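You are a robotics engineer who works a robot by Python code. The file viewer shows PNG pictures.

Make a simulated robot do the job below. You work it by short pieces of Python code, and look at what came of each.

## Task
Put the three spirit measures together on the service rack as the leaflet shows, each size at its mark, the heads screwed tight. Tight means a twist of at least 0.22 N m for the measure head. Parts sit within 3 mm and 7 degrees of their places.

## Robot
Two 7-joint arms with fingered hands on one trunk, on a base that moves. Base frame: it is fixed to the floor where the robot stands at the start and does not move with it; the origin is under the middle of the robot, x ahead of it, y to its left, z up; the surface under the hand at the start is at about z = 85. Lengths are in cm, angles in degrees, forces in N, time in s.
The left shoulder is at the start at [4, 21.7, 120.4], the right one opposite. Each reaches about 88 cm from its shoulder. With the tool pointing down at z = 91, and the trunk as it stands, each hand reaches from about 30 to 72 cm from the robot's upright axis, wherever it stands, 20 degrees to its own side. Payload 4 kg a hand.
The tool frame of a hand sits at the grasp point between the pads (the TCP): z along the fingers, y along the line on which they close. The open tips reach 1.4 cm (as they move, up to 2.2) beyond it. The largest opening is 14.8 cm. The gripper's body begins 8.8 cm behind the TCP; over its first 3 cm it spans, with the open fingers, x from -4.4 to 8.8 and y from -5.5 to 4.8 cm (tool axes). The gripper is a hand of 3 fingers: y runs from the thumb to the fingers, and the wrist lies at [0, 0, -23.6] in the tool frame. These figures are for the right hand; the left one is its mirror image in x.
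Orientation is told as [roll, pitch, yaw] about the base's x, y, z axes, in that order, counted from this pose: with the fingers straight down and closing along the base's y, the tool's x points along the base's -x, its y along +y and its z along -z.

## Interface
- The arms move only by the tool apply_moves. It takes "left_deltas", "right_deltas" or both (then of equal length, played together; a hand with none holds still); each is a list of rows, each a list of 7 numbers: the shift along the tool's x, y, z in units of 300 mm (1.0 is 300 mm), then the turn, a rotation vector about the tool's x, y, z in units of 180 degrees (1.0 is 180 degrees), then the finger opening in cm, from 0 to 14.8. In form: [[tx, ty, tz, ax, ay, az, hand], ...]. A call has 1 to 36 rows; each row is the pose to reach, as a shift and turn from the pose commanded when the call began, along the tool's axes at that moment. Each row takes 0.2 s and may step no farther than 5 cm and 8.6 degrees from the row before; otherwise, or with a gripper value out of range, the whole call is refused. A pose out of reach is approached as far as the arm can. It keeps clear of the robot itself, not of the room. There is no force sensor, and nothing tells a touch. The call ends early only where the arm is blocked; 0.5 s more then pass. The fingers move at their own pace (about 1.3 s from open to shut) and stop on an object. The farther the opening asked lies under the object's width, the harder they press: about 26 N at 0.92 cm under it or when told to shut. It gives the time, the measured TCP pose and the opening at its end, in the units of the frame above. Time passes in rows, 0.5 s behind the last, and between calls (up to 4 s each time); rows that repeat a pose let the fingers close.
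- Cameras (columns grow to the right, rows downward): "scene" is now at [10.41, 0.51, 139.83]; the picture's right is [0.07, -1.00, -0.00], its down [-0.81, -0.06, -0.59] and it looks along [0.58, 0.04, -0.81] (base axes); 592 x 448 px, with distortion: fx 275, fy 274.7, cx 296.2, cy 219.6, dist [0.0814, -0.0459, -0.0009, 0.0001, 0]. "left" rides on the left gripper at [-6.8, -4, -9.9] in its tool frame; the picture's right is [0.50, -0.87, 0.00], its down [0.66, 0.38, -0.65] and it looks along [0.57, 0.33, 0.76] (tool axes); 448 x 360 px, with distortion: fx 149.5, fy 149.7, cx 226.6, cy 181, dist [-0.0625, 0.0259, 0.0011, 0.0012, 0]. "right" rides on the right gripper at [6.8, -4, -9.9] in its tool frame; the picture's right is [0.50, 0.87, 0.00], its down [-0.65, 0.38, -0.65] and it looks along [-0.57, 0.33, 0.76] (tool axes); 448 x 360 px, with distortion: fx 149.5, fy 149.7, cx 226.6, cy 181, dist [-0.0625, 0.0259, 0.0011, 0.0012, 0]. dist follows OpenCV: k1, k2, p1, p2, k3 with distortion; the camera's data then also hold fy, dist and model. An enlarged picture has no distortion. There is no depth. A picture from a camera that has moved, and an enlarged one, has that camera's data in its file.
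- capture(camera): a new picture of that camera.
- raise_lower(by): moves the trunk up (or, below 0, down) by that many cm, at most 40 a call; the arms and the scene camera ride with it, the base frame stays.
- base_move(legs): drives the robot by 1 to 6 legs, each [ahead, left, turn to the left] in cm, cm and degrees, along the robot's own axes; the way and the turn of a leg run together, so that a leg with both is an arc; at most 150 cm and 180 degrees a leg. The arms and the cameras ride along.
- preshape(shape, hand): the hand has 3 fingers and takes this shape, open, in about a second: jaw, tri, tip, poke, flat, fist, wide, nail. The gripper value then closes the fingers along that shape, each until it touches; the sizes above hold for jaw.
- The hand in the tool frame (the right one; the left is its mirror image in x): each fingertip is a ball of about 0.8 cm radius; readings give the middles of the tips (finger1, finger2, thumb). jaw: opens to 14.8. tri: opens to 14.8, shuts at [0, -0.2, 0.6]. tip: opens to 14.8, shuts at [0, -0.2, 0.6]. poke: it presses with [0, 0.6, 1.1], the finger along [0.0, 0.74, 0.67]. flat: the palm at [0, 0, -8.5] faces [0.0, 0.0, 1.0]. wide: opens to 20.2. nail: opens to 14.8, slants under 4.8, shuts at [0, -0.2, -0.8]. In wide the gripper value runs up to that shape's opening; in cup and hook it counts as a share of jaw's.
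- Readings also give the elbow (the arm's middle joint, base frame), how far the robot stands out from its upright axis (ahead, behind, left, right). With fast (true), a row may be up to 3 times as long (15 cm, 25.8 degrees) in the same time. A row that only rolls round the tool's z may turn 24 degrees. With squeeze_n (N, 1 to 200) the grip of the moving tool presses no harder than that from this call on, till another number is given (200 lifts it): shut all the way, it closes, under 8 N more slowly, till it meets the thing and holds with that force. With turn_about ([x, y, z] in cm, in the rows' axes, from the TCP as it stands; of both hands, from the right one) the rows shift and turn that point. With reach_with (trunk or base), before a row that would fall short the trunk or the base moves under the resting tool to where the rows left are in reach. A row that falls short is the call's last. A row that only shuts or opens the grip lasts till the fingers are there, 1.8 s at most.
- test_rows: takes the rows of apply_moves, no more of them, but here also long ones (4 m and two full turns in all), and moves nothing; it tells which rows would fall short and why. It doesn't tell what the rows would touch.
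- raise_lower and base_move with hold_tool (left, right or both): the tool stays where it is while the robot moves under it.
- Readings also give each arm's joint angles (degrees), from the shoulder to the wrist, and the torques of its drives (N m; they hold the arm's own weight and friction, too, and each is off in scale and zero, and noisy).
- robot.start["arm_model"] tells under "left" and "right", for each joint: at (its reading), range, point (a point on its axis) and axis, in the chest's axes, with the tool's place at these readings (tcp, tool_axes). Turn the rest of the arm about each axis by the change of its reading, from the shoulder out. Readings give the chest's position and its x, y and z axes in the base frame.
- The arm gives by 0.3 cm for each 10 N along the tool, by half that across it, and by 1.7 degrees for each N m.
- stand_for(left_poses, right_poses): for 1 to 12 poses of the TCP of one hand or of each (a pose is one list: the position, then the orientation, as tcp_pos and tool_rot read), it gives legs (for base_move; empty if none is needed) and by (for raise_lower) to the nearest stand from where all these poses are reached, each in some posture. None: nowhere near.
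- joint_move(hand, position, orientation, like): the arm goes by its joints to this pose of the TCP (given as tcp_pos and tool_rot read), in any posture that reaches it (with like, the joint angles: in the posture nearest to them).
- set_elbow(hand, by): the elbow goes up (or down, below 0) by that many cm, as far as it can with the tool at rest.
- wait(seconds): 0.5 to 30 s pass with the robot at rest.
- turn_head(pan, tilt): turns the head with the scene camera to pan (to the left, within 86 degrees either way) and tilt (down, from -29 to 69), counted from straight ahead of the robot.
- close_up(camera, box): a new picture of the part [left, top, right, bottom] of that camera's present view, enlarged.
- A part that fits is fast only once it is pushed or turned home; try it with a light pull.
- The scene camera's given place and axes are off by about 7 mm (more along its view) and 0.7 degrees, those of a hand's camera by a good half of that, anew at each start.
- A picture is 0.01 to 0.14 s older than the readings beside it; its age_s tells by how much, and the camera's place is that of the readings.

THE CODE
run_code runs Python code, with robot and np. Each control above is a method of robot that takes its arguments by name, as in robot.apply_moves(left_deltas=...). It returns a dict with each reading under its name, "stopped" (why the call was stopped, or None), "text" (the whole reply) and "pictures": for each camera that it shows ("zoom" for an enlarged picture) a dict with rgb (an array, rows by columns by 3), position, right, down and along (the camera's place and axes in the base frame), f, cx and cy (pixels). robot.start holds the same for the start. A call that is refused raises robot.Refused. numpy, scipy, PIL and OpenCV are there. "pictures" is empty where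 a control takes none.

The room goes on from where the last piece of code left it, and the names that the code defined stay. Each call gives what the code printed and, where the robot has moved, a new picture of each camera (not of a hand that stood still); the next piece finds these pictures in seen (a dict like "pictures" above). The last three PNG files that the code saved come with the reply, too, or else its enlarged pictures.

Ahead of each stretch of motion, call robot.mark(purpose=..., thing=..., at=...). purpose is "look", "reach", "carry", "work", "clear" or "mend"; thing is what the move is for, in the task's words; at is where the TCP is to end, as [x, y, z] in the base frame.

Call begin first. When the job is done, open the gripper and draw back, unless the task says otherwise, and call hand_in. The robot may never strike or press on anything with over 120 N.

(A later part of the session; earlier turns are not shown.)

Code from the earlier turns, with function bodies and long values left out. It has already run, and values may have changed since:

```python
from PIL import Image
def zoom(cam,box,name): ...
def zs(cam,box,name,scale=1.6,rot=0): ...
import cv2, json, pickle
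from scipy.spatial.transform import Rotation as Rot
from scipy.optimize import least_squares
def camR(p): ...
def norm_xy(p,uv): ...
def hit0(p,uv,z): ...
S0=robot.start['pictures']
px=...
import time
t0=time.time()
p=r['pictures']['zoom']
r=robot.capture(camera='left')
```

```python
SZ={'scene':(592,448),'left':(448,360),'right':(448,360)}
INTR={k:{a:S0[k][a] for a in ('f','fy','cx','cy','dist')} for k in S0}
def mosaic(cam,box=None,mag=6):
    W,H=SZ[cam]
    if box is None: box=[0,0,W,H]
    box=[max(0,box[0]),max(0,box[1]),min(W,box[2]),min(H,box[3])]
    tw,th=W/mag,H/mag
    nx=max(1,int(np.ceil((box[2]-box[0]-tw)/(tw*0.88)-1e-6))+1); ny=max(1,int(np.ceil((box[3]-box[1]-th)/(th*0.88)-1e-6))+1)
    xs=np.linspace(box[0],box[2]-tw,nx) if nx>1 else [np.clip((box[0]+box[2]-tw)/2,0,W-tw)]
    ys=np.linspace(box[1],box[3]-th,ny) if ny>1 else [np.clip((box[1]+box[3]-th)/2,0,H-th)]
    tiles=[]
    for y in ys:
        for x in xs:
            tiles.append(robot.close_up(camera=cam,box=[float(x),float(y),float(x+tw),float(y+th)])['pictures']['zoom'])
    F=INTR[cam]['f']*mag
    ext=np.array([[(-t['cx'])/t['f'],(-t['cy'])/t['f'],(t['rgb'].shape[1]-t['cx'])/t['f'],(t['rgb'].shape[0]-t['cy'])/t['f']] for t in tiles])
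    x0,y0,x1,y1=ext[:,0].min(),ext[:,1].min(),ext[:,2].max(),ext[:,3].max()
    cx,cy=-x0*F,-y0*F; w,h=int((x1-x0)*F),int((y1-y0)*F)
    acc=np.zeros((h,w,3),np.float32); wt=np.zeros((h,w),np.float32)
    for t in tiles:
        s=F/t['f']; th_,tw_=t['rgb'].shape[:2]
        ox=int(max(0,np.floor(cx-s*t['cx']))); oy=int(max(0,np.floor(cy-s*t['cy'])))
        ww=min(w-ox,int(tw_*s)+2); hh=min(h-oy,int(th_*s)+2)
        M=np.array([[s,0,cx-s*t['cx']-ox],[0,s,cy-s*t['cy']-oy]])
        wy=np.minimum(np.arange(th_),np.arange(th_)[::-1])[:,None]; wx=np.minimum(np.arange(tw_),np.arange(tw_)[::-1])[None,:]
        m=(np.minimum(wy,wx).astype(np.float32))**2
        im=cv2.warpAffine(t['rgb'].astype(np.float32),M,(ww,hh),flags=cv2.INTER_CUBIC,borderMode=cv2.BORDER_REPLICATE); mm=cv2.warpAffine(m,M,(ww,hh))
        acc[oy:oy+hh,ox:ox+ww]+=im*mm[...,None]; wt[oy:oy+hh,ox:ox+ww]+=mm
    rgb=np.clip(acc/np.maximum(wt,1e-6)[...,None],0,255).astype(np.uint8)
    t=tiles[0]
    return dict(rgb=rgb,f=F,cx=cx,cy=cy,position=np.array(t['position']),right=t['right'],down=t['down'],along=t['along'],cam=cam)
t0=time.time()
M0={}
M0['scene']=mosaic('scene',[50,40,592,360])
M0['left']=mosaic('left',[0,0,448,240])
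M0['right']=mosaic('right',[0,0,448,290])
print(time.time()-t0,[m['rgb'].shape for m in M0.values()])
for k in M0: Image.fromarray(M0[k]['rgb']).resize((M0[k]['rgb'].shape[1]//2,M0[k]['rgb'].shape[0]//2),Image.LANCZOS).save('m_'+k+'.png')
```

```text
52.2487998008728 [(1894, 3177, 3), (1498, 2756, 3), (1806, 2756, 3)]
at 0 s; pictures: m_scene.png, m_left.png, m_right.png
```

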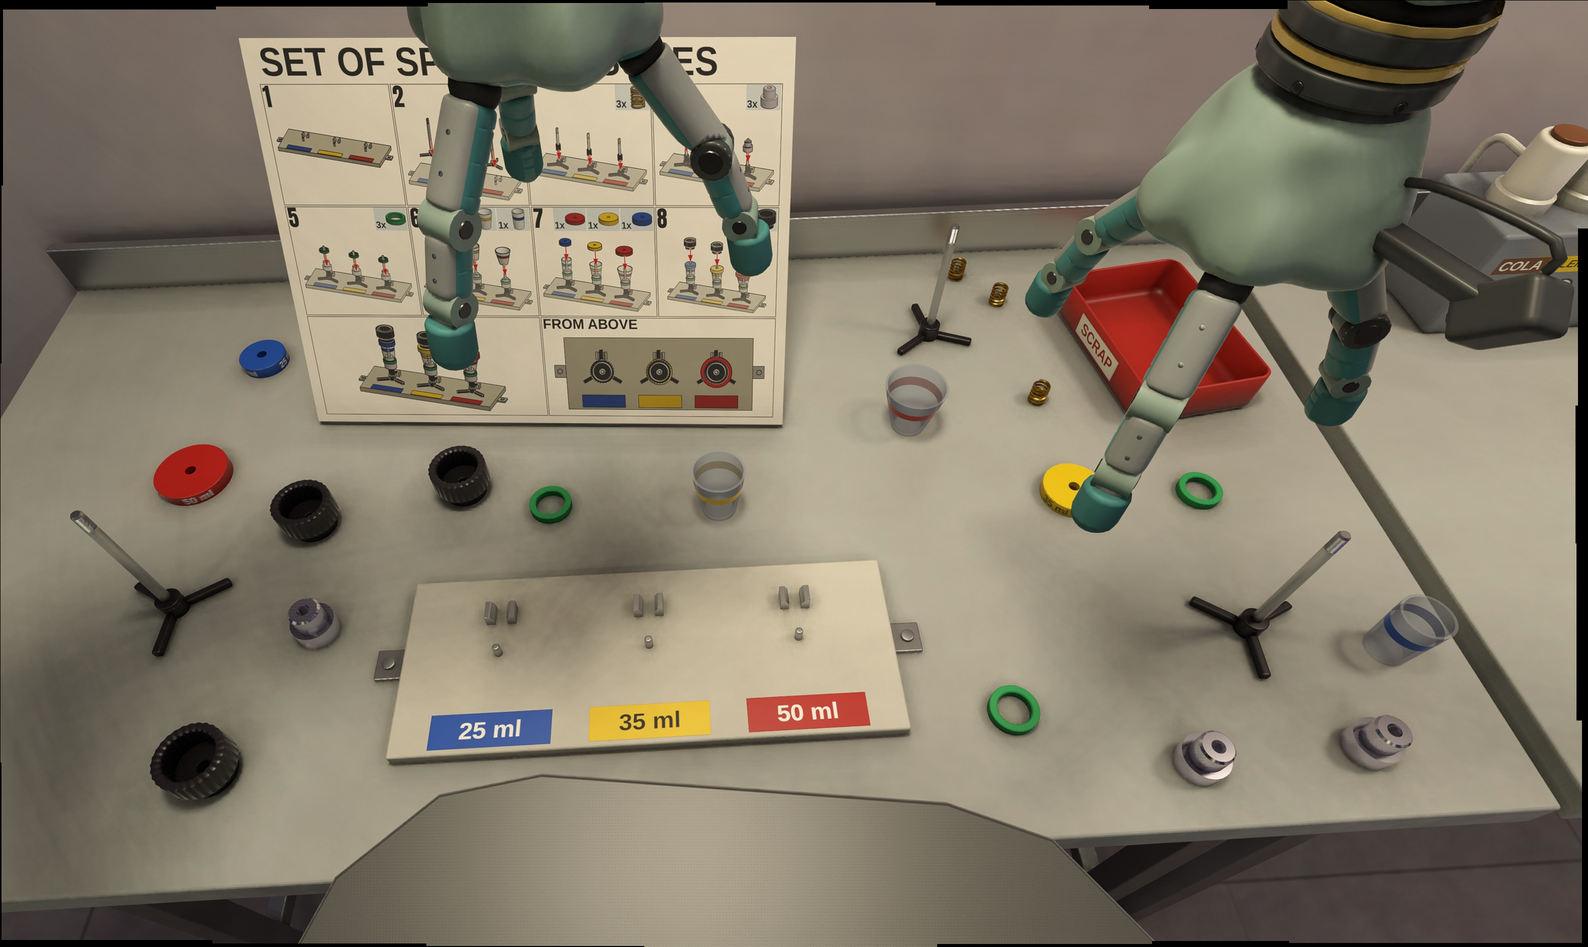

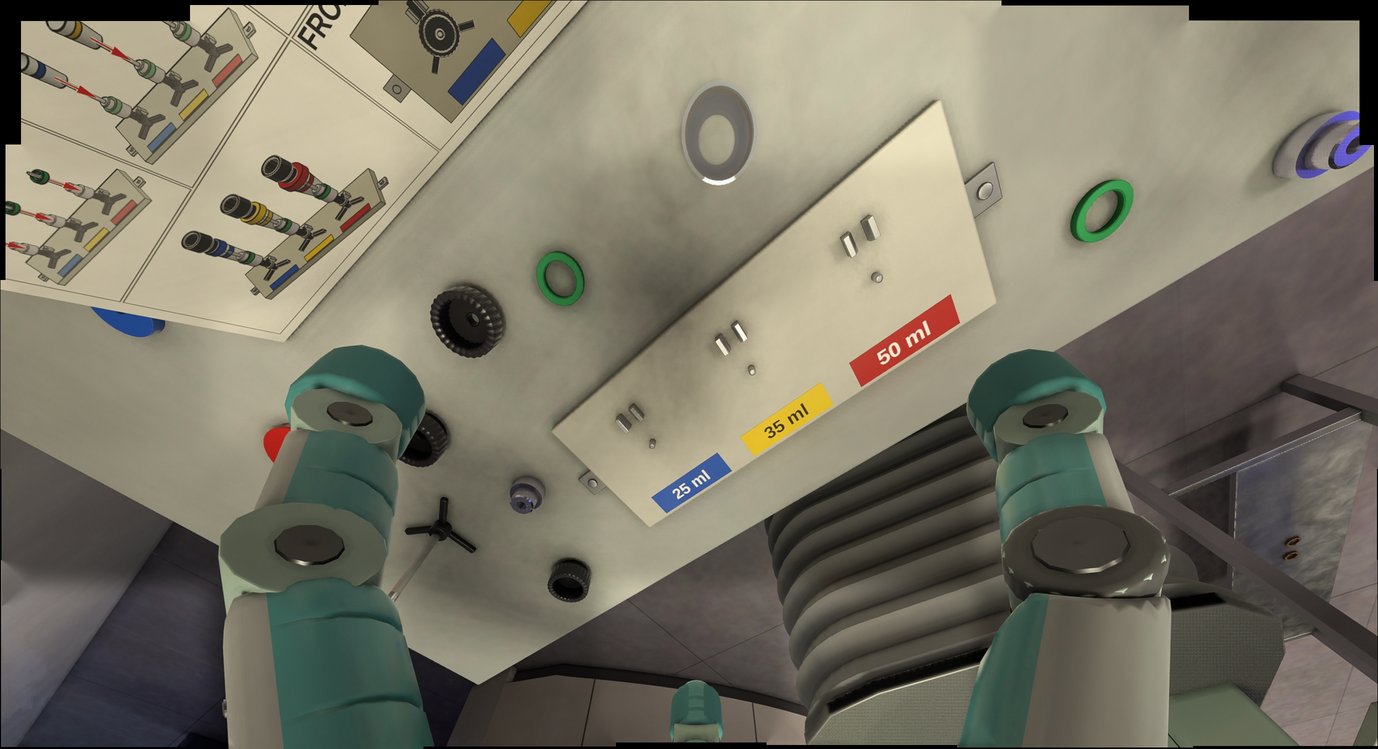

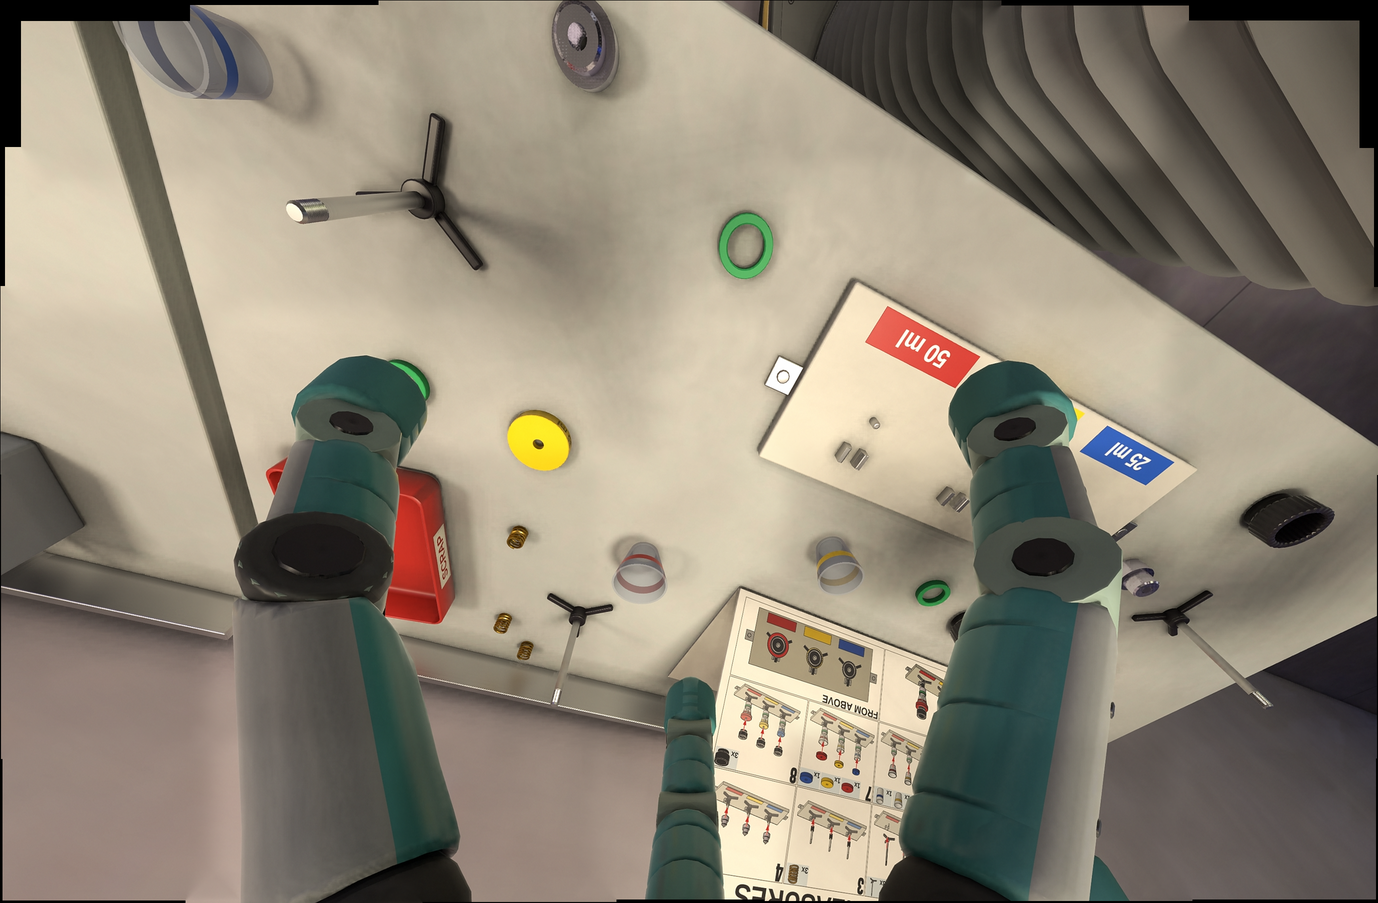

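```python
from PIL import ImageDraw
from scipy.ndimage import map_coordinates, gaussian_filter
def sheet(items,name,half=24,mag=5,cols=6):
    # items: (label, mosaic, (u,v))
    n=len(items); rows=(n+cols-1)//cols; s=2*half*mag
    im=Image.new('RGB',(cols*(s+4),rows*(s+4)),'white'); d=ImageDraw.Draw(im)
    for i,(lab,m,(u,v)) in enumerate(items):
        A=np.array([[1/mag,0,u-half+0.5/mag],[0,1/mag,v-half+0.5/mag]])
        c=cv2.warpAffine(m['rgb'],A,(s,s),flags=cv2.INTER_CUBIC|cv2.WARP_INVERSE_MAP)
        ox,oy=(i%cols)*(s+4),(i//cols)*(s+4)
        im.paste(Image.fromarray(c),(ox,oy))
        cx,cy=ox+s/2-0.5,oy+s/2-0.5
        for k in range(-half+half%5,half+1,5):
            if k==0: continue
            d.line([cx+k*mag,cy-2,cx+k*mag,cy+2],fill='cyan'); d.line([cx-2,cy+k*mag,cx+2,cy+k*mag],fill='cyan')
        d.line([cx-6,cy,cx+6,cy],fill='magenta'); d.line([cx,cy-6,cx,cy+6],fill='magenta')
        d.text((ox+2,oy+2),lab,fill='yellow')
    im.save(name+'.png')
def fit_edge(img,a,b,w=6,t0=0.12,t1=0.88,n=40):
    a=np.array(a,float);b=np.array(b,float); t=(b-a)/np.linalg.norm(b-a); nr=np.array([-t[1],t[0]])
    ss=np.arange(-w,w+.01,0.25); pts=[]
    for f in np.linspace(t0,t1,n):
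        c=a+(b-a)*f; P=c[None]+ss[:,None]*nr[None]
        pr=np.stack([map_coordinates(img[...,k],[P[:,1],P[:,0]],order=1,output=float) for k in range(3)],1)
        g=np.linalg.norm(np.gradient(gaussian_filter(pr,(3,0)),axis=0),axis=1); i=np.argmax(g)
        if 0<i<len(ss)-1:
            wv=np.clip(g-0.6*g[i],0,None)*(np.abs(ss-ss[i])<2.5); pts.append(c+nr*(wv*ss).sum()/wv.sum())
    pts=np.array(pts,np.float32); vx,vy,x0,y0=cv2.fitLine(pts,cv2.DIST_HUBER,0.5,0.01,0.01).ravel()
    return np.cross([x0,y0,1],[x0+vx,y0+vy,1])
def fit_quad(m,q,w=6):
    q=np.array(q,float)
    for it in range(2):
        L=[fit_edge(m['rgb'],q[i],q[(i+1)%4],w if it==0 else 3) for i in range(4)]
        q=np.array([(lambda h:h[:2]/h[2])(np.cross(L[i-1],L[i])) for i in range(4)])
    return q
F0={'scene':{},'left':{},'right':{}}
Q={'scene':dict(B=[(431,716),(551,709),(552,743),(427,750)],Y=[(590,706),(708,700),(711,734),(589,741)],R=[(747,699),(865,692),(870,725),(749,732)]),
'left':dict(B=[(652,497),(718,453),(731,470),(666,513)],Y=[(741,437),(822,383),(833,403),(754,455)],R=[(850,364),(952,295),(960,322),(861,387)]),
'right':dict(B=[(1146,485),(1081,453),(1108,426),(1173,462)],R=[(958,387),(866,342),(887,306),(980,355)])}
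for c in Q:
    for k,q in Q[c].items():
        qq=fit_quad(M0[c],np.array(q)*2+0.5)
        for i in range(4): F0[c][f'lab{k}{i}']=qq[i]
man={'scene':dict(rk0=(417,584),rk1=(877,561),rk2=(909,729),rk3=(388,758),pin1=(496,648),pin2=(648,639),pin3=(799,631),rivL=(389,663),rivR=(907,635),
 riL=(550,502),riM=(1014,707),riR=(1200,489),diY=(1075,486),diR=(190,470),diB=(261,354),tipL=(76,515),tipF=(955,227),tipR=(1344,536),boL=(305,610),boM=(1218,747),boR=(1393,732),lfBL=(320,422),lfBR=(783,425),lfTL=(239,39),lfTR=(796,37)),
'left':dict(rk0=(553,431),rk1=(940,100),rk2=(996,302),rk3=(650,527),pin1=(652,444),pin2=(752,371),pin3=(878,278),rivL=(592,483),rivR=(985,191),riL=(560,279),riM=(1103,211),lfBL=(284,341),boL=(524,504),boM=(1353,146)),
'right':dict(rk1=(759,455),rk2=(855,280),rk3=(1197,469),pin3=(875,424),rivR=(783,376),riM=(746,245),riL=(933,594),diY=(538,444),tipR=(294,211),tipF=(555,702),tipL=(1270,705),boM=(577,37),lfBR=(740,588),boL=(1147,588))}
for c in man:
    for k,v in man[c].items(): F0[c][k]=np.array(v)*2+0.5
for c in man: sheet([(k,M0[c],F0[c][k]) for k in list(man[c])+['labB0','labR1','labR2']],'s_'+c,half=24,mag=4,cols=7)
```

```text
at 0 s; pictures: s_scene.png, s_left.png, s_right.png
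```

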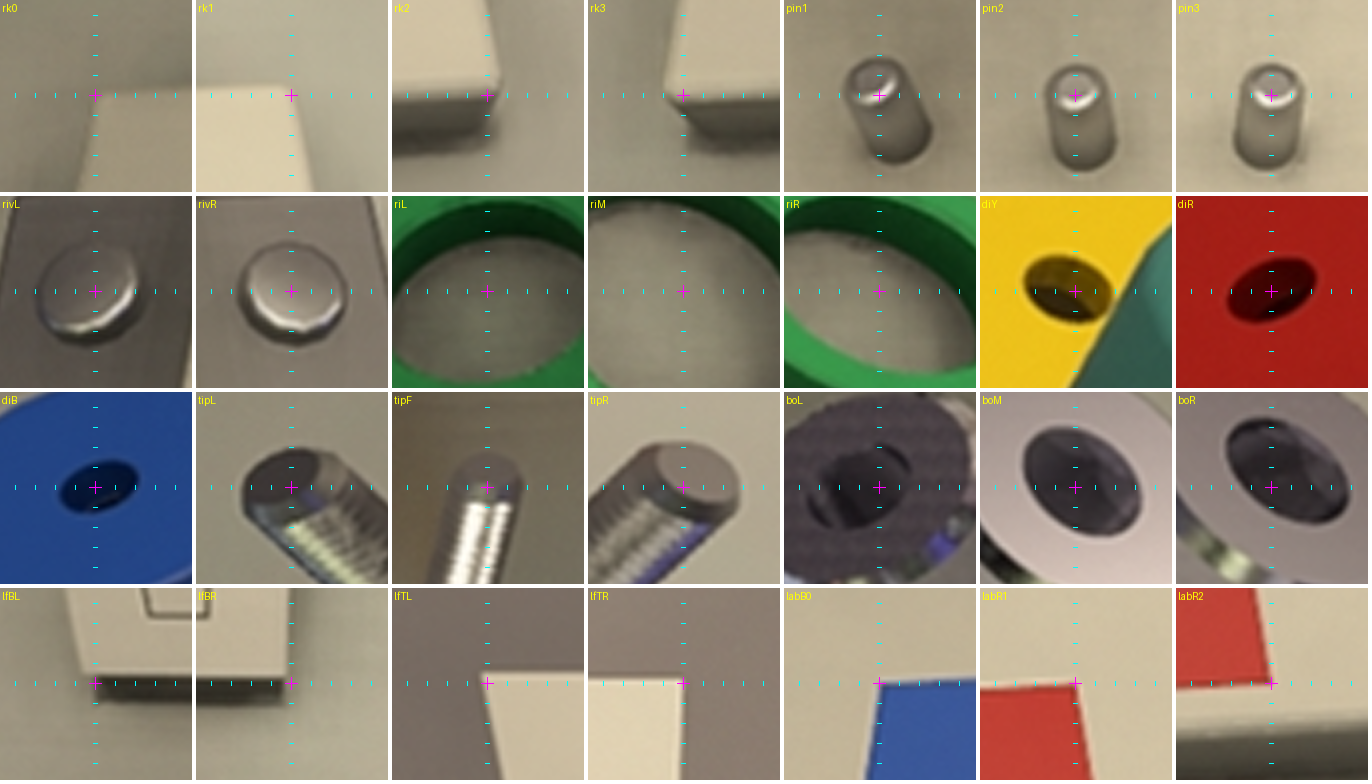

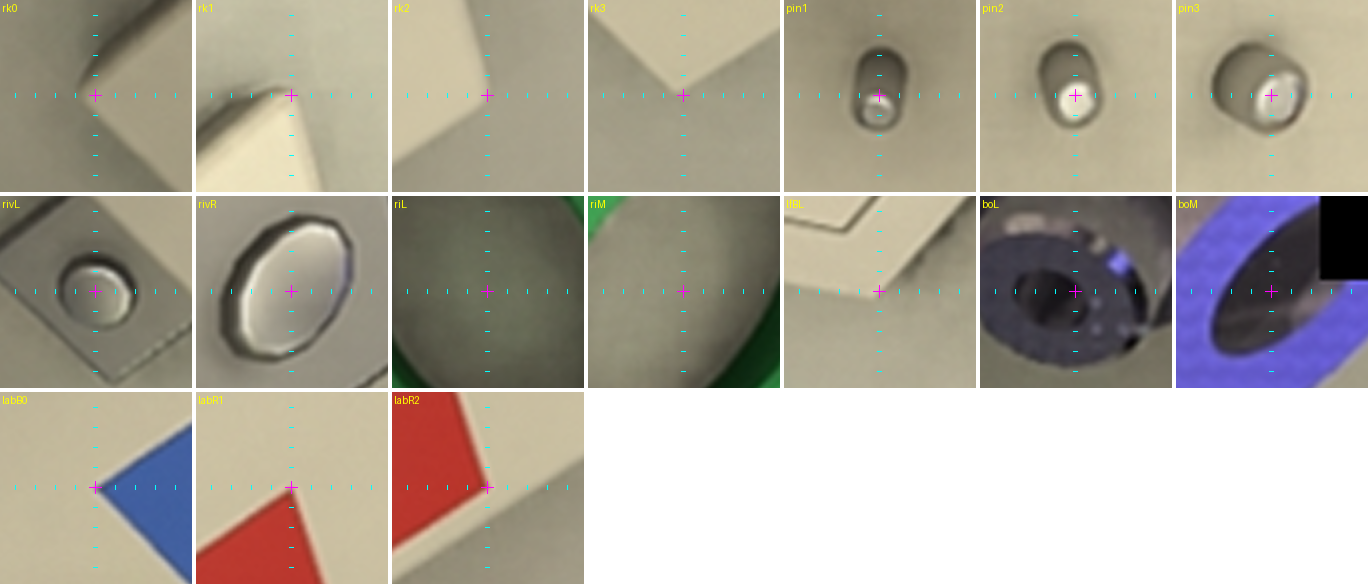

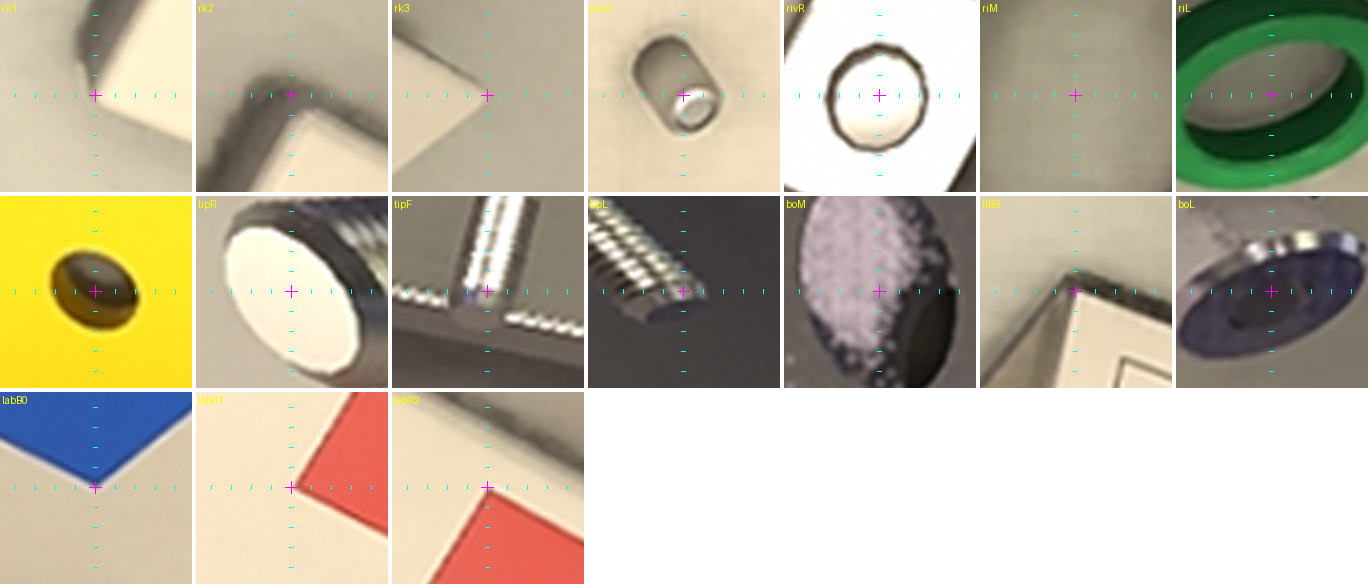

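```python
cor={'scene':dict(pin1=(-1.9,-3.4),pin2=(0,-2.5),pin3=(.2,-3.1),rivL=(-.8,-2),rivR=(.7,-1.7),diY=(-1.7,-.6),diR=(0,-.3),diB=(.9,-.1),tipL=(-2.2,-2.7),tipF=(.2,-4.8),tipR=(3.3,-3.4),boL=(-5.1,0),boM=(1.7,-1.6),boR=(3.9,-4.1),lfBL=(-2.9,-2.1),lfBR=(-.6,-1.7),lfTL=(-1.9,-2.9),lfTR=(0,-1.1)),
'left':dict(pin1=(-.6,3.4),pin2=(.1,1.4),pin3=(1.9,.9),rivL=(.4,1.1),rivR=(.6,-1.4),lfBL=(-1.9,1.7),boL=(-5.9,1.6)),
'right':dict(pin3=(2.9,3.4),rivR=(0,.9),diY=(0,-.4),tipR=(.1,2.2),tipF=(-2.4,6.1),tipL=(-2.1,4.9),lfBR=(.6,-.4),boL=(-1.1,2.6))}
VIEWS={}  # id -> dict(cam,pos,R)
OBS=[]    # (view id, point, nx, ny, sigma in normalised units)
def add_view(vid,m):
    VIEWS[vid]=dict(cam=m['cam'],pos=np.array(m['position'],float),R=camR(m)); m['vid']=vid
def add_obs(m,name,uv,sig=1.0):
    OBS[:]=[o for o in OBS if not(o[0]==m['vid'] and o[1]==name)]
    OBS.append((m['vid'],name,(uv[0]-m['cx'])/m['f'],(uv[1]-m['cy'])/m['f'],sig/m['f']))
for c in M0:
    add_view(c+'0',M0[c])
    for k in F0[c]:
        if k.startswith('lab'): add_obs(M0[c],k,F0[c][k],0.6)
        elif k in cor[c]: add_obs(M0[c],k,F0[c][k]+np.array(cor[c][k]),1.0)
CAL={c:np.zeros(6) for c in SZ}   # shift (cm) and turn (deg) in camera axes
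VD={}; PTS={}; ZG={}
def zgroup(n):
    if n.startswith('lab'): return 'lab'
    if n in('pin1','pin2','pin3'): return 'pin'
    if n.startswith('riv'): return 'riv'
    if n in('tipL','tipF','tipR'): return 'tip'
    if n in('boL','boM','boR'): return 'bo'
    if n in('diY','diR','diB'): return 'di'
    if n.startswith('lfB'): return 'lfB'
    return None
def pose_of(cam,pos,R,cal=None,vd=None):
    c=CAL[cam] if cal is None else cal
    if vd is not None: c=c+vd
    return pos+R@c[:3], R@Rot.from_rotvec(np.radians(c[3:])).as_matrix()
def cpose(m):
    return pose_of(m['cam'],np.array(m['position'],float),camR(m),vd=VD.get(m.get('vid')))
def proj(m,X):
    o,R=cpose(m); q=(np.atleast_2d(X)-o)@R
    uv=np.stack([m['cx']+m['f']*q[:,0]/q[:,2],m['cy']+m['f']*q[:,1]/q[:,2]],1)
    return uv[0] if np.ndim(X)==1 else uv
def ray(m,uv):
    o,R=cpose(m); d=R@np.array([(uv[0]-m['cx'])/m['f'],(uv[1]-m['cy'])/m['f'],1]); return o,d/np.linalg.norm(d)
def hit(m,uv,z):
    o,d=ray(m,uv); return o+d*(z-o[2])/d[2]
def tri(rays):
    A=sum(np.eye(3)-np.outer(d,d) for o,d in rays); b=sum((np.eye(3)-np.outer(d,d))@o for o,d in rays)
    X=np.linalg.solve(A,b); return X,[float(np.linalg.norm(np.cross(X-o,d))) for o,d in rays]
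PRI={'scene':np.array([.35,.35,.6,.4,.4,.4]),'left':np.array([.2,.2,.3,.25,.25,.25]),'right':np.array([.2,.2,.3,.25,.25,.25])}
VSIG=np.array([.02,.02,.02,.03,.03,.03])
def bundle(verbose=True):
    cnt={}
    for o in OBS: cnt[o[1]]=cnt.get(o[1],0)+1
    gs=sorted({zgroup(n) for n in cnt if zgroup(n) and cnt[n]>1})
    names=sorted(n for n in cnt if cnt[n]>1 or zgroup(n) in gs)
    obs=[o for o in OBS if o[1] in names]; vids=sorted({o[0] for o in obs}); cams=list(SZ)
    for n in names:
        if n not in PTS:
            rs=[]
            for o in obs:
                if o[1]==n:
                    v=VIEWS[o[0]]; p,R=pose_of(v['cam'],v['pos'],v['R']); d=R@np.array([o[2],o[3],1]); rs.append((p,d/np.linalg.norm(d)))
            PTS[n]=tri(rs)[0] if len(rs)>1 else rs[0][0]+rs[0][1]*(87-rs[0][0][2])/rs[0][1][2]
    x0=np.concatenate([CAL[c] for c in cams]+[VD.get(v,np.zeros(6)) for v in vids]+[PTS[n] for n in names]+[[np.mean([PTS[n][2] for n in names if zgroup(n)==g])] for g in gs])
    iv=np.array([vids.index(o[0]) for o in obs]); ip=np.array([names.index(o[1]) for o in obs]); xy=np.array([o[2:4] for o in obs]); sg=np.array([o[4] for o in obs])
    ic=np.array([cams.index(VIEWS[v]['cam']) for v in vids]); VP=np.array([VIEWS[v]['pos'] for v in vids]); VR=np.array([VIEWS[v]['R'] for v in vids])
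    vs=np.array([VIEWS[v].get('sig',VSIG) for v in vids])
    gi=[(i,gs.index(zgroup(n))) for i,n in enumerate(names) if zgroup(n) in gs]; gi=np.array(gi)
    nv,npn=len(vids),len(names); pri=np.array([PRI[c] for c in cams])
    def unpack(x): return x[:18].reshape(3,6),x[18:18+6*nv].reshape(nv,6),x[18+6*nv:18+6*nv+3*npn].reshape(npn,3),x[18+6*nv+3*npn:]
    def res(x):
        C,V,P,Z=unpack(x); D=C[ic]+V
        O=VP+np.einsum('nij,nj->ni',VR,D[:,:3]); R=VR@Rot.from_rotvec(np.radians(D[:,3:])).as_matrix()
        q=np.einsum('nji,nj->ni',R[iv],P[ip]-O[iv])
        return np.concatenate([((q[:,:2]/q[:,2:]-xy)/sg[:,None]).ravel(),(C/pri).ravel(),(V/vs).ravel(),(P[gi[:,0],2]-Z[gi[:,1]])/0.015])
    s=least_squares(res,x0,loss='soft_l1',f_scale=2.5)
    C,V,P,Z=unpack(s.x); cov=np.linalg.pinv(s.jac.T@s.jac); sd=np.sqrt(np.diag(cov))
    for i,c in enumerate(cams): CAL[c]=C[i].copy()
    for i,v in enumerate(vids): VD[v]=V[i].copy()
    for i,n in enumerate(names): PTS[n]=P[i].copy()
    for i,g in enumerate(gs): ZG[g]=Z[i]
    r=res(s.x)[:2*len(obs)].reshape(-1,2)
    if verbose:
        for i,c in enumerate(cams): print(c,CAL[c],'sd',sd[6*i:6*i+6])
        print('rms',np.sqrt((r**2).mean()).round(2),'worst',[(obs[i][0],obs[i][1],r[i].round(1)) for i in np.argsort(-np.abs(r).max(1))[:5]])
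        print({g:round(float(z),2) for g,z in ZG.items()})
    return names,unpack(sd)[2]
names,sd=bundle()
for n,s in zip(names,sd): print(n,PTS[n],s)
```

```text
scene [ 0.43 -0.58 -0.56 -0.51 -0.25  0.55] sd [0.2  0.22 0.34 0.15 0.16 0.15]
left [-0.08 -0.24 -0.02 -0.04  0.34  0.07] sd [0.19 0.18 0.2  0.16 0.2  0.15]
right [ 0.3  -0.15 -0.27 -0.23 -0.09 -0.22] sd [0.2  0.18 0.21 0.19 0.13 0.14]
rms 1.03 worst [('right0', 'labR0', array([-9.6, -4.5])), ('right0', 'labR3', array([2.4, 1. ])), ('scene0', 'labR0', array([-1.4, -0.2])), ('left0', 'labR0', array([-1.4,  0.7])), ('scene0', 'labR3', array([ 1. , -0.1]))]
{'bo': 88.19, 'di': 86.21, 'lab': 86.29, 'lfB': 85.63, 'pin': 87.35, 'riv': 85.73, 'tip': 97.4}
boL [38.56 33.01 88.19] [0.24 0.4  0.36]
boM [ 32.37 -30.71  88.19] [0.21 0.29 0.36]
boR [ 34.25 -42.54  88.19] [0.22 0.38 0.36]
diB [67.   48.39 86.21] [0.44 0.6  0.42]
diR [52.56 48.96 86.21] [0.34 0.59 0.42]
diY [ 55.38 -26.19  86.21] [0.27 0.26 0.41]
labB0 [31.89 22.13 86.29] [0.23 0.31 0.36]
labB1 [32.93 13.77 86.28] [0.22 0.25 0.36]
labB2 [30.43 13.46 86.28] [0.23 0.25 0.36]
labB3 [29.4  21.82 86.29] [0.24 0.31 0.36]
labR0 [34.61  0.29 86.31] [0.21 0.18 0.36]
labR1 [35.65 -8.1  86.29] [0.2  0.18 0.36]
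labR2 [33.15 -8.41 86.29] [0.21 0.18 0.36]
labR3 [32.12 -0.07 86.28] [0.21 0.18 0.36]
labY0 [33.25 11.19 86.28] [0.22 0.23 0.36]
labY1 [34.29  2.84 86.29] [0.21 0.19 0.36]
labY2 [31.8   2.53 86.29] [0.22 0.19 0.36]
labY3 [30.75 10.88 86.28] [0.23 0.23 0.36]
lfBL [59.33 40.3  85.63] [0.32 0.5  0.4 ]
lfBR [61.39 -1.75 85.63] [0.29 0.21 0.4 ]
pin1 [36.98 18.51 87.35] [0.22 0.28 0.35]
pin2 [38.35  7.57 87.35] [0.21 0.21 0.35]
pin3 [39.7  -3.35 87.35] [0.2  0.18 0.35]
rivL [35.98 26.63 85.73] [0.23 0.35 0.37]
rivR [ 40.71 -11.52  85.73] [0.2  0.18 0.37]
tipF [ 74.7  -15.71  97.4 ] [0.39 0.23 0.31]
tipL [39.83 44.89 97.4 ] [0.25 0.52 0.31]
tipR [ 43.26 -37.18  97.4 ] [0.2  0.35 0.31]
at 0 s; pictures: none, as the robot has not moved
```

```python
OBS[:]=[o for o in OBS if not(o[0]=='right0' and o[1] in('labR0','labR3'))]
bundle();
m=M0['scene']
def c2(u,v): return (2*u,2*v)
sheet([('sp1',m,c2(957,269)),('sp2',m,c2(998,294)),('sp3',m,c2(1039,392)),('sp1',M0['right'],c2(525,650)),('sp2',M0['right'],c2(503,623)),('sp3',M0['right'],c2(517,537))],'a',half=36,mag=6,cols=3)
sheet([('he1',m,c2(306,511)),('he2',m,c2(460,476)),('he3',m,c2(196,761)),('he2',M0['left'],c2(468,320)),('he3',M0['left'],c2(570,580)),('he3',M0['right'],c2(1287,520))],'b',half=110,mag=2,cols=3)
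sheet([('glY',m,c2(719,486)),('glR',m,c2(915,400)),('glB',m,c2(1408,630)),('glY',M0['left'],c2(718,134)),('glY',M0['right'],c2(838,565)),('glR',M0['right'],c2(640,570))],'c',half=110,mag=2,cols=3)
```

```text
scene [ 0.44 -0.56 -0.58 -0.47 -0.28  0.56] sd [0.2  0.22 0.34 0.15 0.16 0.15]
left [-0.08 -0.24 -0.05 -0.03  0.29  0.05] sd [0.19 0.19 0.2  0.17 0.19 0.15]
right [ 0.32 -0.16 -0.26 -0.29 -0.1  -0.24] sd [0.2  0.18 0.21 0.19 0.13 0.14]
rms 0.27 worst [('scene0', 'tipR', array([ 0.1, -0.9])), ('right0', 'rivR', array([-0.2,  0.8])), ('left0', 'pin1', array([-0.2,  0.6])), ('scene0', 'lfBL', array([-0.5, -0.6])), ('left0', 'labY3', array([0.1, 0.6]))]
{'bo': 88.18, 'di': 86.2, 'lab': 86.26, 'lfB': 85.63, 'pin': 87.33, 'riv': 85.71, 'tip': 97.41}
at 0 s; pictures: a.png, b.png, c.png
```

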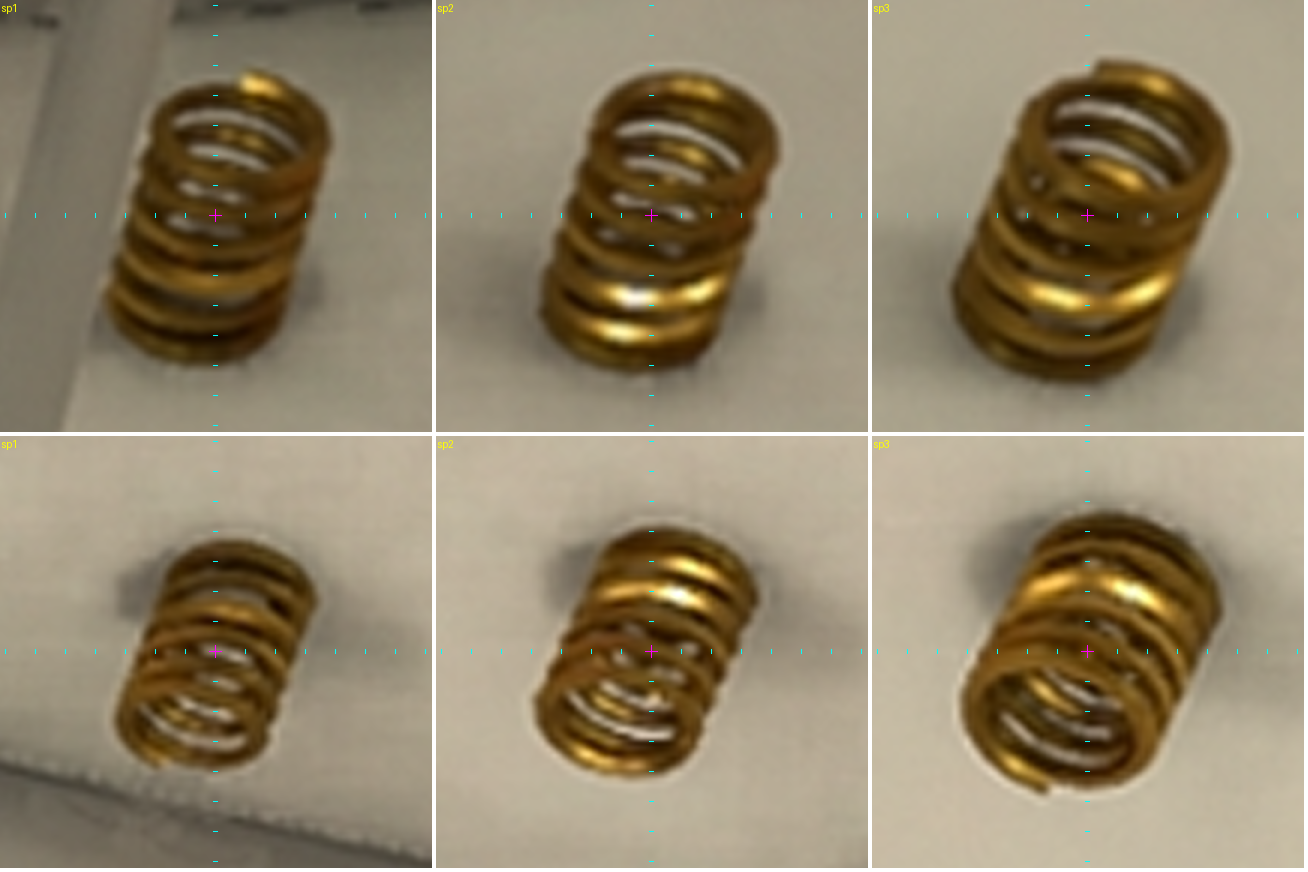

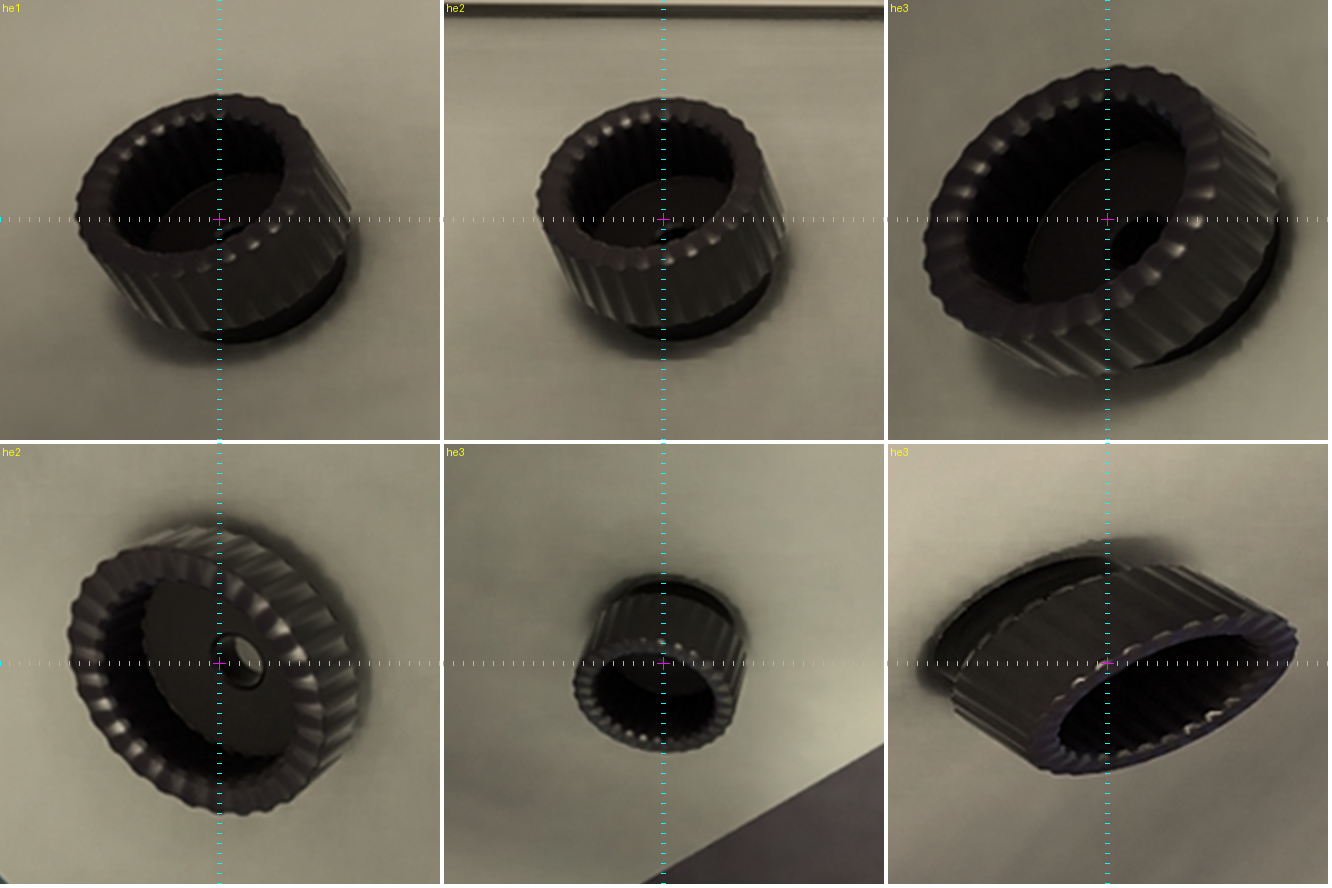

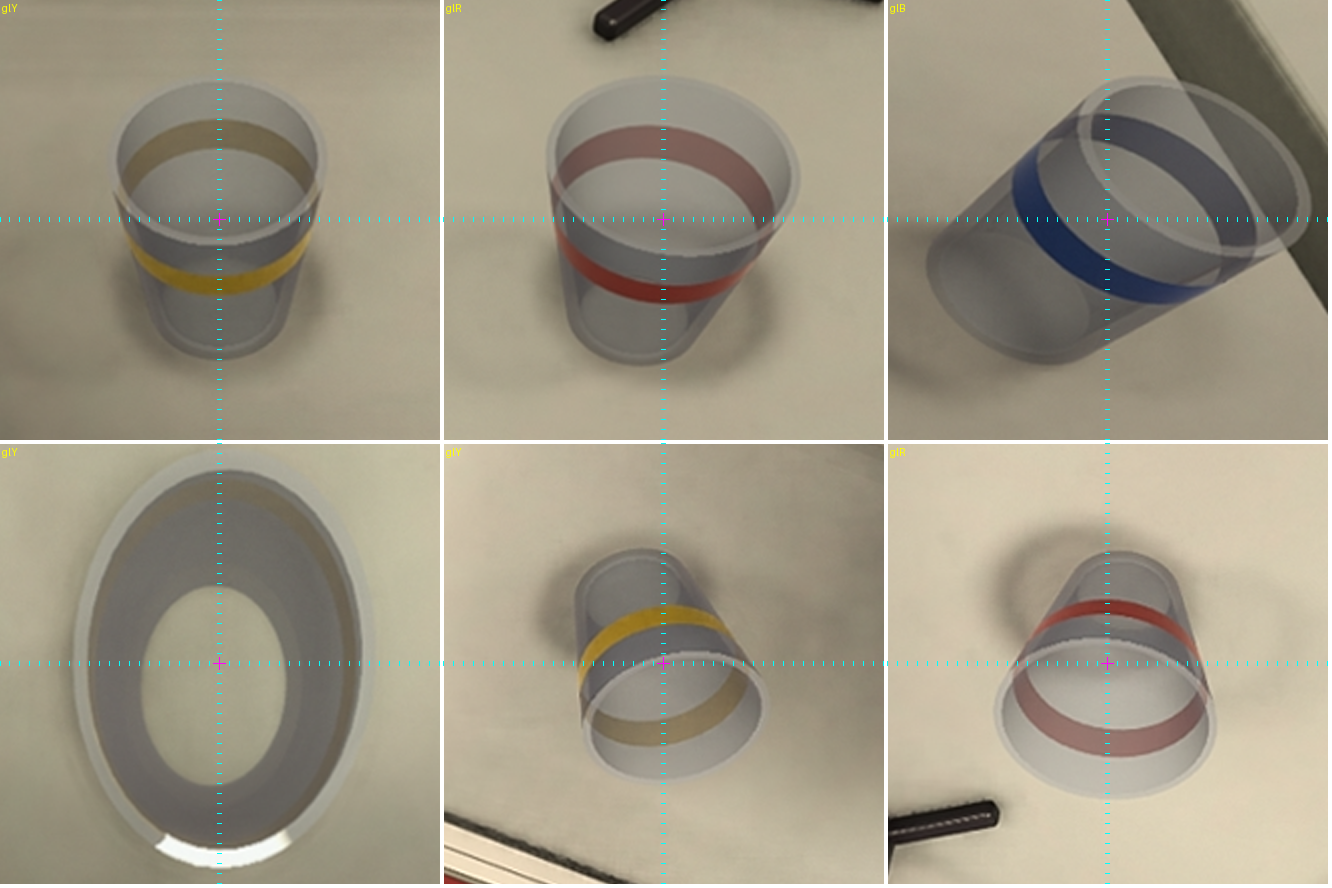

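```python
SH={}
_sheet=sheet
def sheet(items,name,half=24,mag=5,cols=6):
    SH[name]=(items,half,mag,cols); _sheet(items,name,half,mag,cols)
def uns(name,x,y):
    items,half,mag,cols=SH[name]; s=2*half*mag+4
    i=int(y//s)*cols+int(x//s); _,m,(u,v)=items[i]
    return m,np.array([u-half+(x%s+0.5)/mag,v-half+(y%s+0.5)/mag])
def fitc(pts,z=None,r=None,z0=87):
    def res(x):
        zz=x[2] if z is None else z; rr=x[3] if r is None else r
        return [np.hypot(*(hit(m,uv,zz)[:2]-x[:2]))-rr for m,uv in pts]+[1e-5*(x[2]-z0),1e-5*x[3]]
    c=np.mean([hit(m,uv,z0 if z is None else z) for m,uv in pts],0)
    s=least_squares(res,[c[0],c[1],z0,1.5]); x=s.x
    if z is not None: x[2]=z
    if r is not None: x[3]=r
    return x,np.abs(s.fun).max().round(3)
m=M0['scene']
SH['a']=([('sp1',m,c2(957,269)),('sp2',m,c2(998,294)),('sp3',m,c2(1039,392)),('sp1',M0['right'],c2(525,650)),('sp2',M0['right'],c2(503,623)),('sp3',M0['right'],c2(517,537))],36,6,3)
SH['b']=([('he1',m,c2(306,511)),('he2',m,c2(460,476)),('he3',m,c2(196,761)),('he2',M0['left'],c2(468,320)),('he3',M0['left'],c2(570,580)),('he3',M0['right'],c2(1287,520))],110,2,3)
SH['c']=([('glY',m,c2(719,486)),('glR',m,c2(915,400)),('glB',m,c2(1408,630)),('glY',M0['left'],c2(718,134)),('glY',M0['right'],c2(838,565)),('glR',M0['right'],c2(640,570))],110,2,3)
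U=lambda n,L:[uns(n,*p) for p in L]
for nm,a,b in [('sp1t',(240,133),(193,722)),('sp1b',(197,305),(243,590)),('sp2t',(683,138),(617,715)),('sp2b',(631,310),(680,585)),('sp3t',(1125,143),(1060,718)),('sp3b',(1052,305),(1130,585))]:
    print(nm,tri([ray(*uns('a',*a)),ray(*uns('a',*b))]))
print('spring dia',np.linalg.norm(hit(*uns('a',1020,135),87.2)-hit(*uns('a',1231,150),87.2)))
print('he2 top',fitc(U('b',[(537,200),(560,140),(665,98),(740,120),(763,165),(640,270),(68,635),(95,570),(150,548),(322,720),(245,815),(130,765)])))
print('he3 top',fitc(U('b',[(923,250),(960,150),(1120,66),(1190,88),(1040,338),(573,690),(660,752),(735,700),(660,640),(1030,760),(1297,635),(1180,740)])))
print('glY top',fitc(U('c',[(111,160),(218,77),(327,160),(220,245),(73,660),(375,660),(218,868),(582,720),(770,708),(690,651),(665,782)]),z0=90))
print('glY bot',fitc(U('c',[(148,305),(220,360),(291,305),(172,344),(268,344),(574,595),(640,547),(690,570),(600,558)]),z0=85))
print('glY bot inner',fitc(U('c',[(141,685),(287,685),(215,586),(214,786)]),z=85.2))
print('glR top',fitc(U('c',[(545,158),(660,75),(800,178),(690,257),(994,715),(1217,725),(1100,638),(1110,800)]),z0=90))
print('glB top',fitc(U('c',[(1078,125),(1145,76),(1312,205),(1240,258),(1260,112),(1130,222)]),z=90.2))
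```

```text
sp1t (array([ 84.03, -19.31,  86.81]), [0.0487305279295475, 0.04873052792952771])
sp1b (array([ 83.88, -19.3 ,  85.16]), [0.03030573674381039, 0.030305736743785904])
sp2t (array([ 80.25, -23.09,  86.74]), [0.04023127813004314, 0.04023127813006807])
sp2b (array([ 79.98, -23.03,  85.2 ]), [0.015063576110111497, 0.01506357611011908])
sp3t (array([ 66.41, -25.02,  86.85]), [0.011372382854971694, 0.011372382854980831])
sp3b (array([ 66.35, -24.98,  85.14]), [0.03898507630613692, 0.03898507630611542])
spring dia 1.5502237575733169
he2 top (array([52.75, 25.21, 88.22,  2.3 ]), np.float64(0.071))
he3 top (array([27.34, 36.79, 88.08,  2.32]), np.float64(0.143))
glY top (array([52.26,  3.4 , 89.84,  2.18]), np.float64(0.052))
glY bot (array([52.27,  3.41, 85.08,  1.51]), np.float64(0.056))
glY bot inner (array([52.24,  3.41, 85.2 ,  1.2 ]), np.float64(0.002))
glR top (array([ 62.66, -12.96,  89.86,   2.71]), np.float64(0.023))
glB top (array([ 41.97, -46.53,  90.2 ,   1.85]), np.float64(0.115))
at 0 s; pictures: none, as the robot has not moved
```

```python
def circ(c,r,z,n=72,ax=None):
    a=np.linspace(0,2*np.pi,n,endpoint=False)
    return np.stack([c[0]+r*np.cos(a),c[1]+r*np.sin(a),np.full(n,z)],1)
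def overlay(items,name,px=330,cols=4,marg=1.25):
    # items: (label, m, [3D polylines])
    n=len(items); rows=(n+cols-1)//cols
    out=np.full((rows*(px+4),cols*(px+4),3),255,np.uint8)
    for i,it in enumerate(items):
        lab,m,cs=it[:3]
        uv=[proj(m,c) for c in cs]; al=np.vstack(uv); lo,hi=al.min(0),al.max(0); ce=(lo+hi)/2; half=max(hi-lo)/2*marg+4
        mag=px/(2*half)
        A=np.array([[1/mag,0,ce[0]-half],[0,1/mag,ce[1]-half]])
        c=cv2.warpAffine(m['rgb'],A,(px,px),flags=cv2.INTER_CUBIC|cv2.WARP_INVERSE_MAP)
        if len(it)>3: c=(255*(c/255.)**it[3]).astype(np.uint8)
        c=np.ascontiguousarray(c)
        for j,q in enumerate(uv):
            col=[(255,0,255),(0,255,255),(255,255,0),(0,255,0),(255,128,0)][j%5]
            for p in (q-(ce-half))*mag: cv2.circle(c,(int(round(p[0]*8)),int(round(p[1]*8))),7,col,-1,cv2.LINE_AA,3)
        cv2.putText(c,lab,(3,13),0,0.45,(255,255,0),1)
        out[(i//cols)*(px+4):(i//cols)*(px+4)+px,(i%cols)*(px+4):(i%cols)*(px+4)+px]=c
    Image.fromarray(out).save(name+'.png')
def edge_pts(m,P,Pout,w=5,minG=2.0):
    # P: 3D points on the model edge, Pout: the same points a little outward; returns found edge pixels
    uv=proj(m,P); t=np.roll(uv,-1,0)-np.roll(uv,1,0); t/=np.linalg.norm(t,axis=1)[:,None]; nr=np.stack([t[:,1],-t[:,0]],1)
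    ss=np.arange(-w-2,w+2.01,0.5); G=uv[:,None]+ss[None,:,None]*nr[:,None]
    x0,y0=np.maximum(0,np.floor(G.reshape(-1,2).min(0)).astype(int)-2); x1,y1=np.ceil(G.reshape(-1,2).max(0)).astype(int)+3
    sub=m['rgb'][y0:max(y1,y0+1),x0:max(x1,x0+1)].astype(float)
    if sub.size==0: return uv,np.zeros(len(uv)),nr
    pr=np.stack([map_coordinates(sub[...,k],[G[...,1]-y0,G[...,0]-x0],order=1,mode='nearest') for k in range(3)],2)
    g=np.linalg.norm(np.gradient(gaussian_filter(pr,(0,1.5,0)),axis=1),axis=2)*2
    gw=g*np.exp(-0.5*(ss/w)**2)[None]*(np.abs(ss)<=w)[None]; i=np.argmax(gw,1); k=np.arange(len(uv))
    a,b,c=g[k,i-1],g[k,i],g[k,i+1]; den=a-2*b+c
    off=np.where(den<-1e-6,0.5*(a-c)/np.where(den<-1e-6,den,-1),0).clip(-1,1)
    ok=(b>minG)&(b>=a*0.98)&(b>=c*0.98)
    return uv+(ss[i]+0.5*off)[:,None]*nr,ok*1.0,nr
def vis_mask(m,c,P,mode):
    o,_=cpose(m); n=P[:,:2]-np.array(c[:2]); n/=np.linalg.norm(n,axis=1)[:,None]; d=o[:2]-P[:,:2]; d/=np.linalg.norm(d,axis=1)[:,None]
    f=(n*d).sum(1)
    return {'all':np.ones(len(P),bool),'near':f>0.1,'far':f<-0.1}[mode]
def fit_part(ms,c,circles,free=(),ws=(6,4,2.5),n=60,mask=None):
    # circles: [r,z,mode]; free: list of (index,0 for r|1 for z)
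    c=np.array(c[:2],float); circles=[list(k) for k in circles]
    for w in ws:
        E=[]
        for m in ms:
            for j,(r,z,mode) in enumerate(circles):
                P=circ(c,r,z,n); uv,ok,nr=edge_pts(m,P,None,w); ok=(ok>0)&vis_mask(m,c,P,mode)
                if mask is not None: ok&=mask(m,uv)
                E.append((m,j,uv,ok,nr))
        def un(x):
            cs=[list(k) for k in circles]
            for (j,a),v in zip(free,x[2:]): cs[j][a]=v
            return cs
        def res(x):
            cs=un(x); return np.concatenate([(((proj(m,circ(x[:2],cs[j][0],cs[j][1],n))-uv)*nr).sum(1))[ok] for m,j,uv,ok,nr in E])
        s=least_squares(res,np.r_[c,[circles[j][a] for j,a in free]],loss='cauchy',f_scale=0.8)
        c=s.x[:2]; circles=un(s.x)
    return c,circles,(round(float(np.median(np.abs(s.fun))),2),len(s.fun))
sc,le,ri=M0['scene'],M0['left'],M0['right']
items=[]
def rep(nm,ms,c,cs,free,**k):
    c,cs,e=fit_part(ms,c,cs,free,**k); print(nm,c,[(round(float(r),2),round(float(z),2)) for r,z,_ in cs],e)
    for m in ms: items.append((nm+' '+m['cam'],m,[circ(c,r,z,36) for r,z,_ in cs]))
    return c,cs
rep('riM',[sc,le,ri],hit(sc,F0['scene']['riM'],85.7),[[1.6,85.7,'far'],[1.15,85.7,'all'],[1.6,85.1,'near']],[(0,0),(0,1),(1,0),(1,1),(2,0),(2,1)])
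rep('riL',[sc,le],hit(sc,F0['scene']['riL'],85.7),[[1.6,85.7,'far'],[1.15,85.7,'all'],[1.6,85.1,'near']],[(0,0),(0,1),(1,0),(1,1),(2,0),(2,1)])
rep('diY',[sc,ri],PTS['diY'],[[2.3,86.2,'all'],[0.42,86.2,'all'],[2.3,85.1,'near']],[(0,0),(0,1),(1,0),(1,1),(2,0),(2,1)])
rep('diR',[sc],PTS['diR'],[[2.8,86.2,'all'],[0.42,86.2,'all'],[2.8,85.1,'near']],[(0,0),(1,0),(2,0),(2,1)])
rep('diB',[sc],PTS['diB'],[[2.0,86.2,'all'],[0.42,86.2,'all'],[2.0,85.1,'near']],[(0,0),(1,0),(2,0),(2,1)])
rep('boM',[sc],PTS['boM'],[[0.95,88.18,'all'],[0.42,88.18,'all'],[1.6,85.1,'near'],[1.6,86.6,'near']],[(0,0),(1,0),(2,0),(3,1)])
rep('boR',[sc],PTS['boR'],[[0.95,88.18,'all'],[0.42,88.18,'all'],[1.6,85.1,'near'],[1.6,86.6,'near']],[(0,0),(1,0),(2,0),(3,1)])
rep('hubR',[sc],PTS['tipR'],[[0.9,86.5,'all'],[0.9,85.1,'near']],[(0,0),(0,1),(1,0)])
overlay(items,'a')
```

```text
riM [ 35.33 -18.61] [(1.76, 85.76), (1.19, 85.75), (1.69, 84.98)] (0.25, 333)
riL [51.37 17.53] [(1.76, 85.8), (1.19, 85.78), (1.75, 85.13)] (0.08, 229)
diY [ 55.46 -26.18] [(2.52, 86.1), (0.45, 86.15), (2.53, 85.06)] (0.09, 258)
diR [52.59 49.03] [(3.01, 86.2), (0.45, 86.2), (3.02, 85.13)] (0.37, 144)
diB [67.07 48.49] [(2.11, 86.2), (0.45, 86.2), (2.13, 85.14)] (0.31, 143)
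boM [ 32.39 -30.69] [(1.01, 88.18), (0.46, 88.18), (1.63, 85.1), (1.6, 86.57)] (0.13, 167)
boR [ 34.28 -42.52] [(1.02, 88.18), (0.46, 88.18), (1.53, 85.1), (1.6, 86.55)] (0.17, 162)
hubR [ 43.21 -37.07] [(0.92, 86.64), (0.93, 85.1)] (0.23, 66)
at 0 s; pictures: a.png
```

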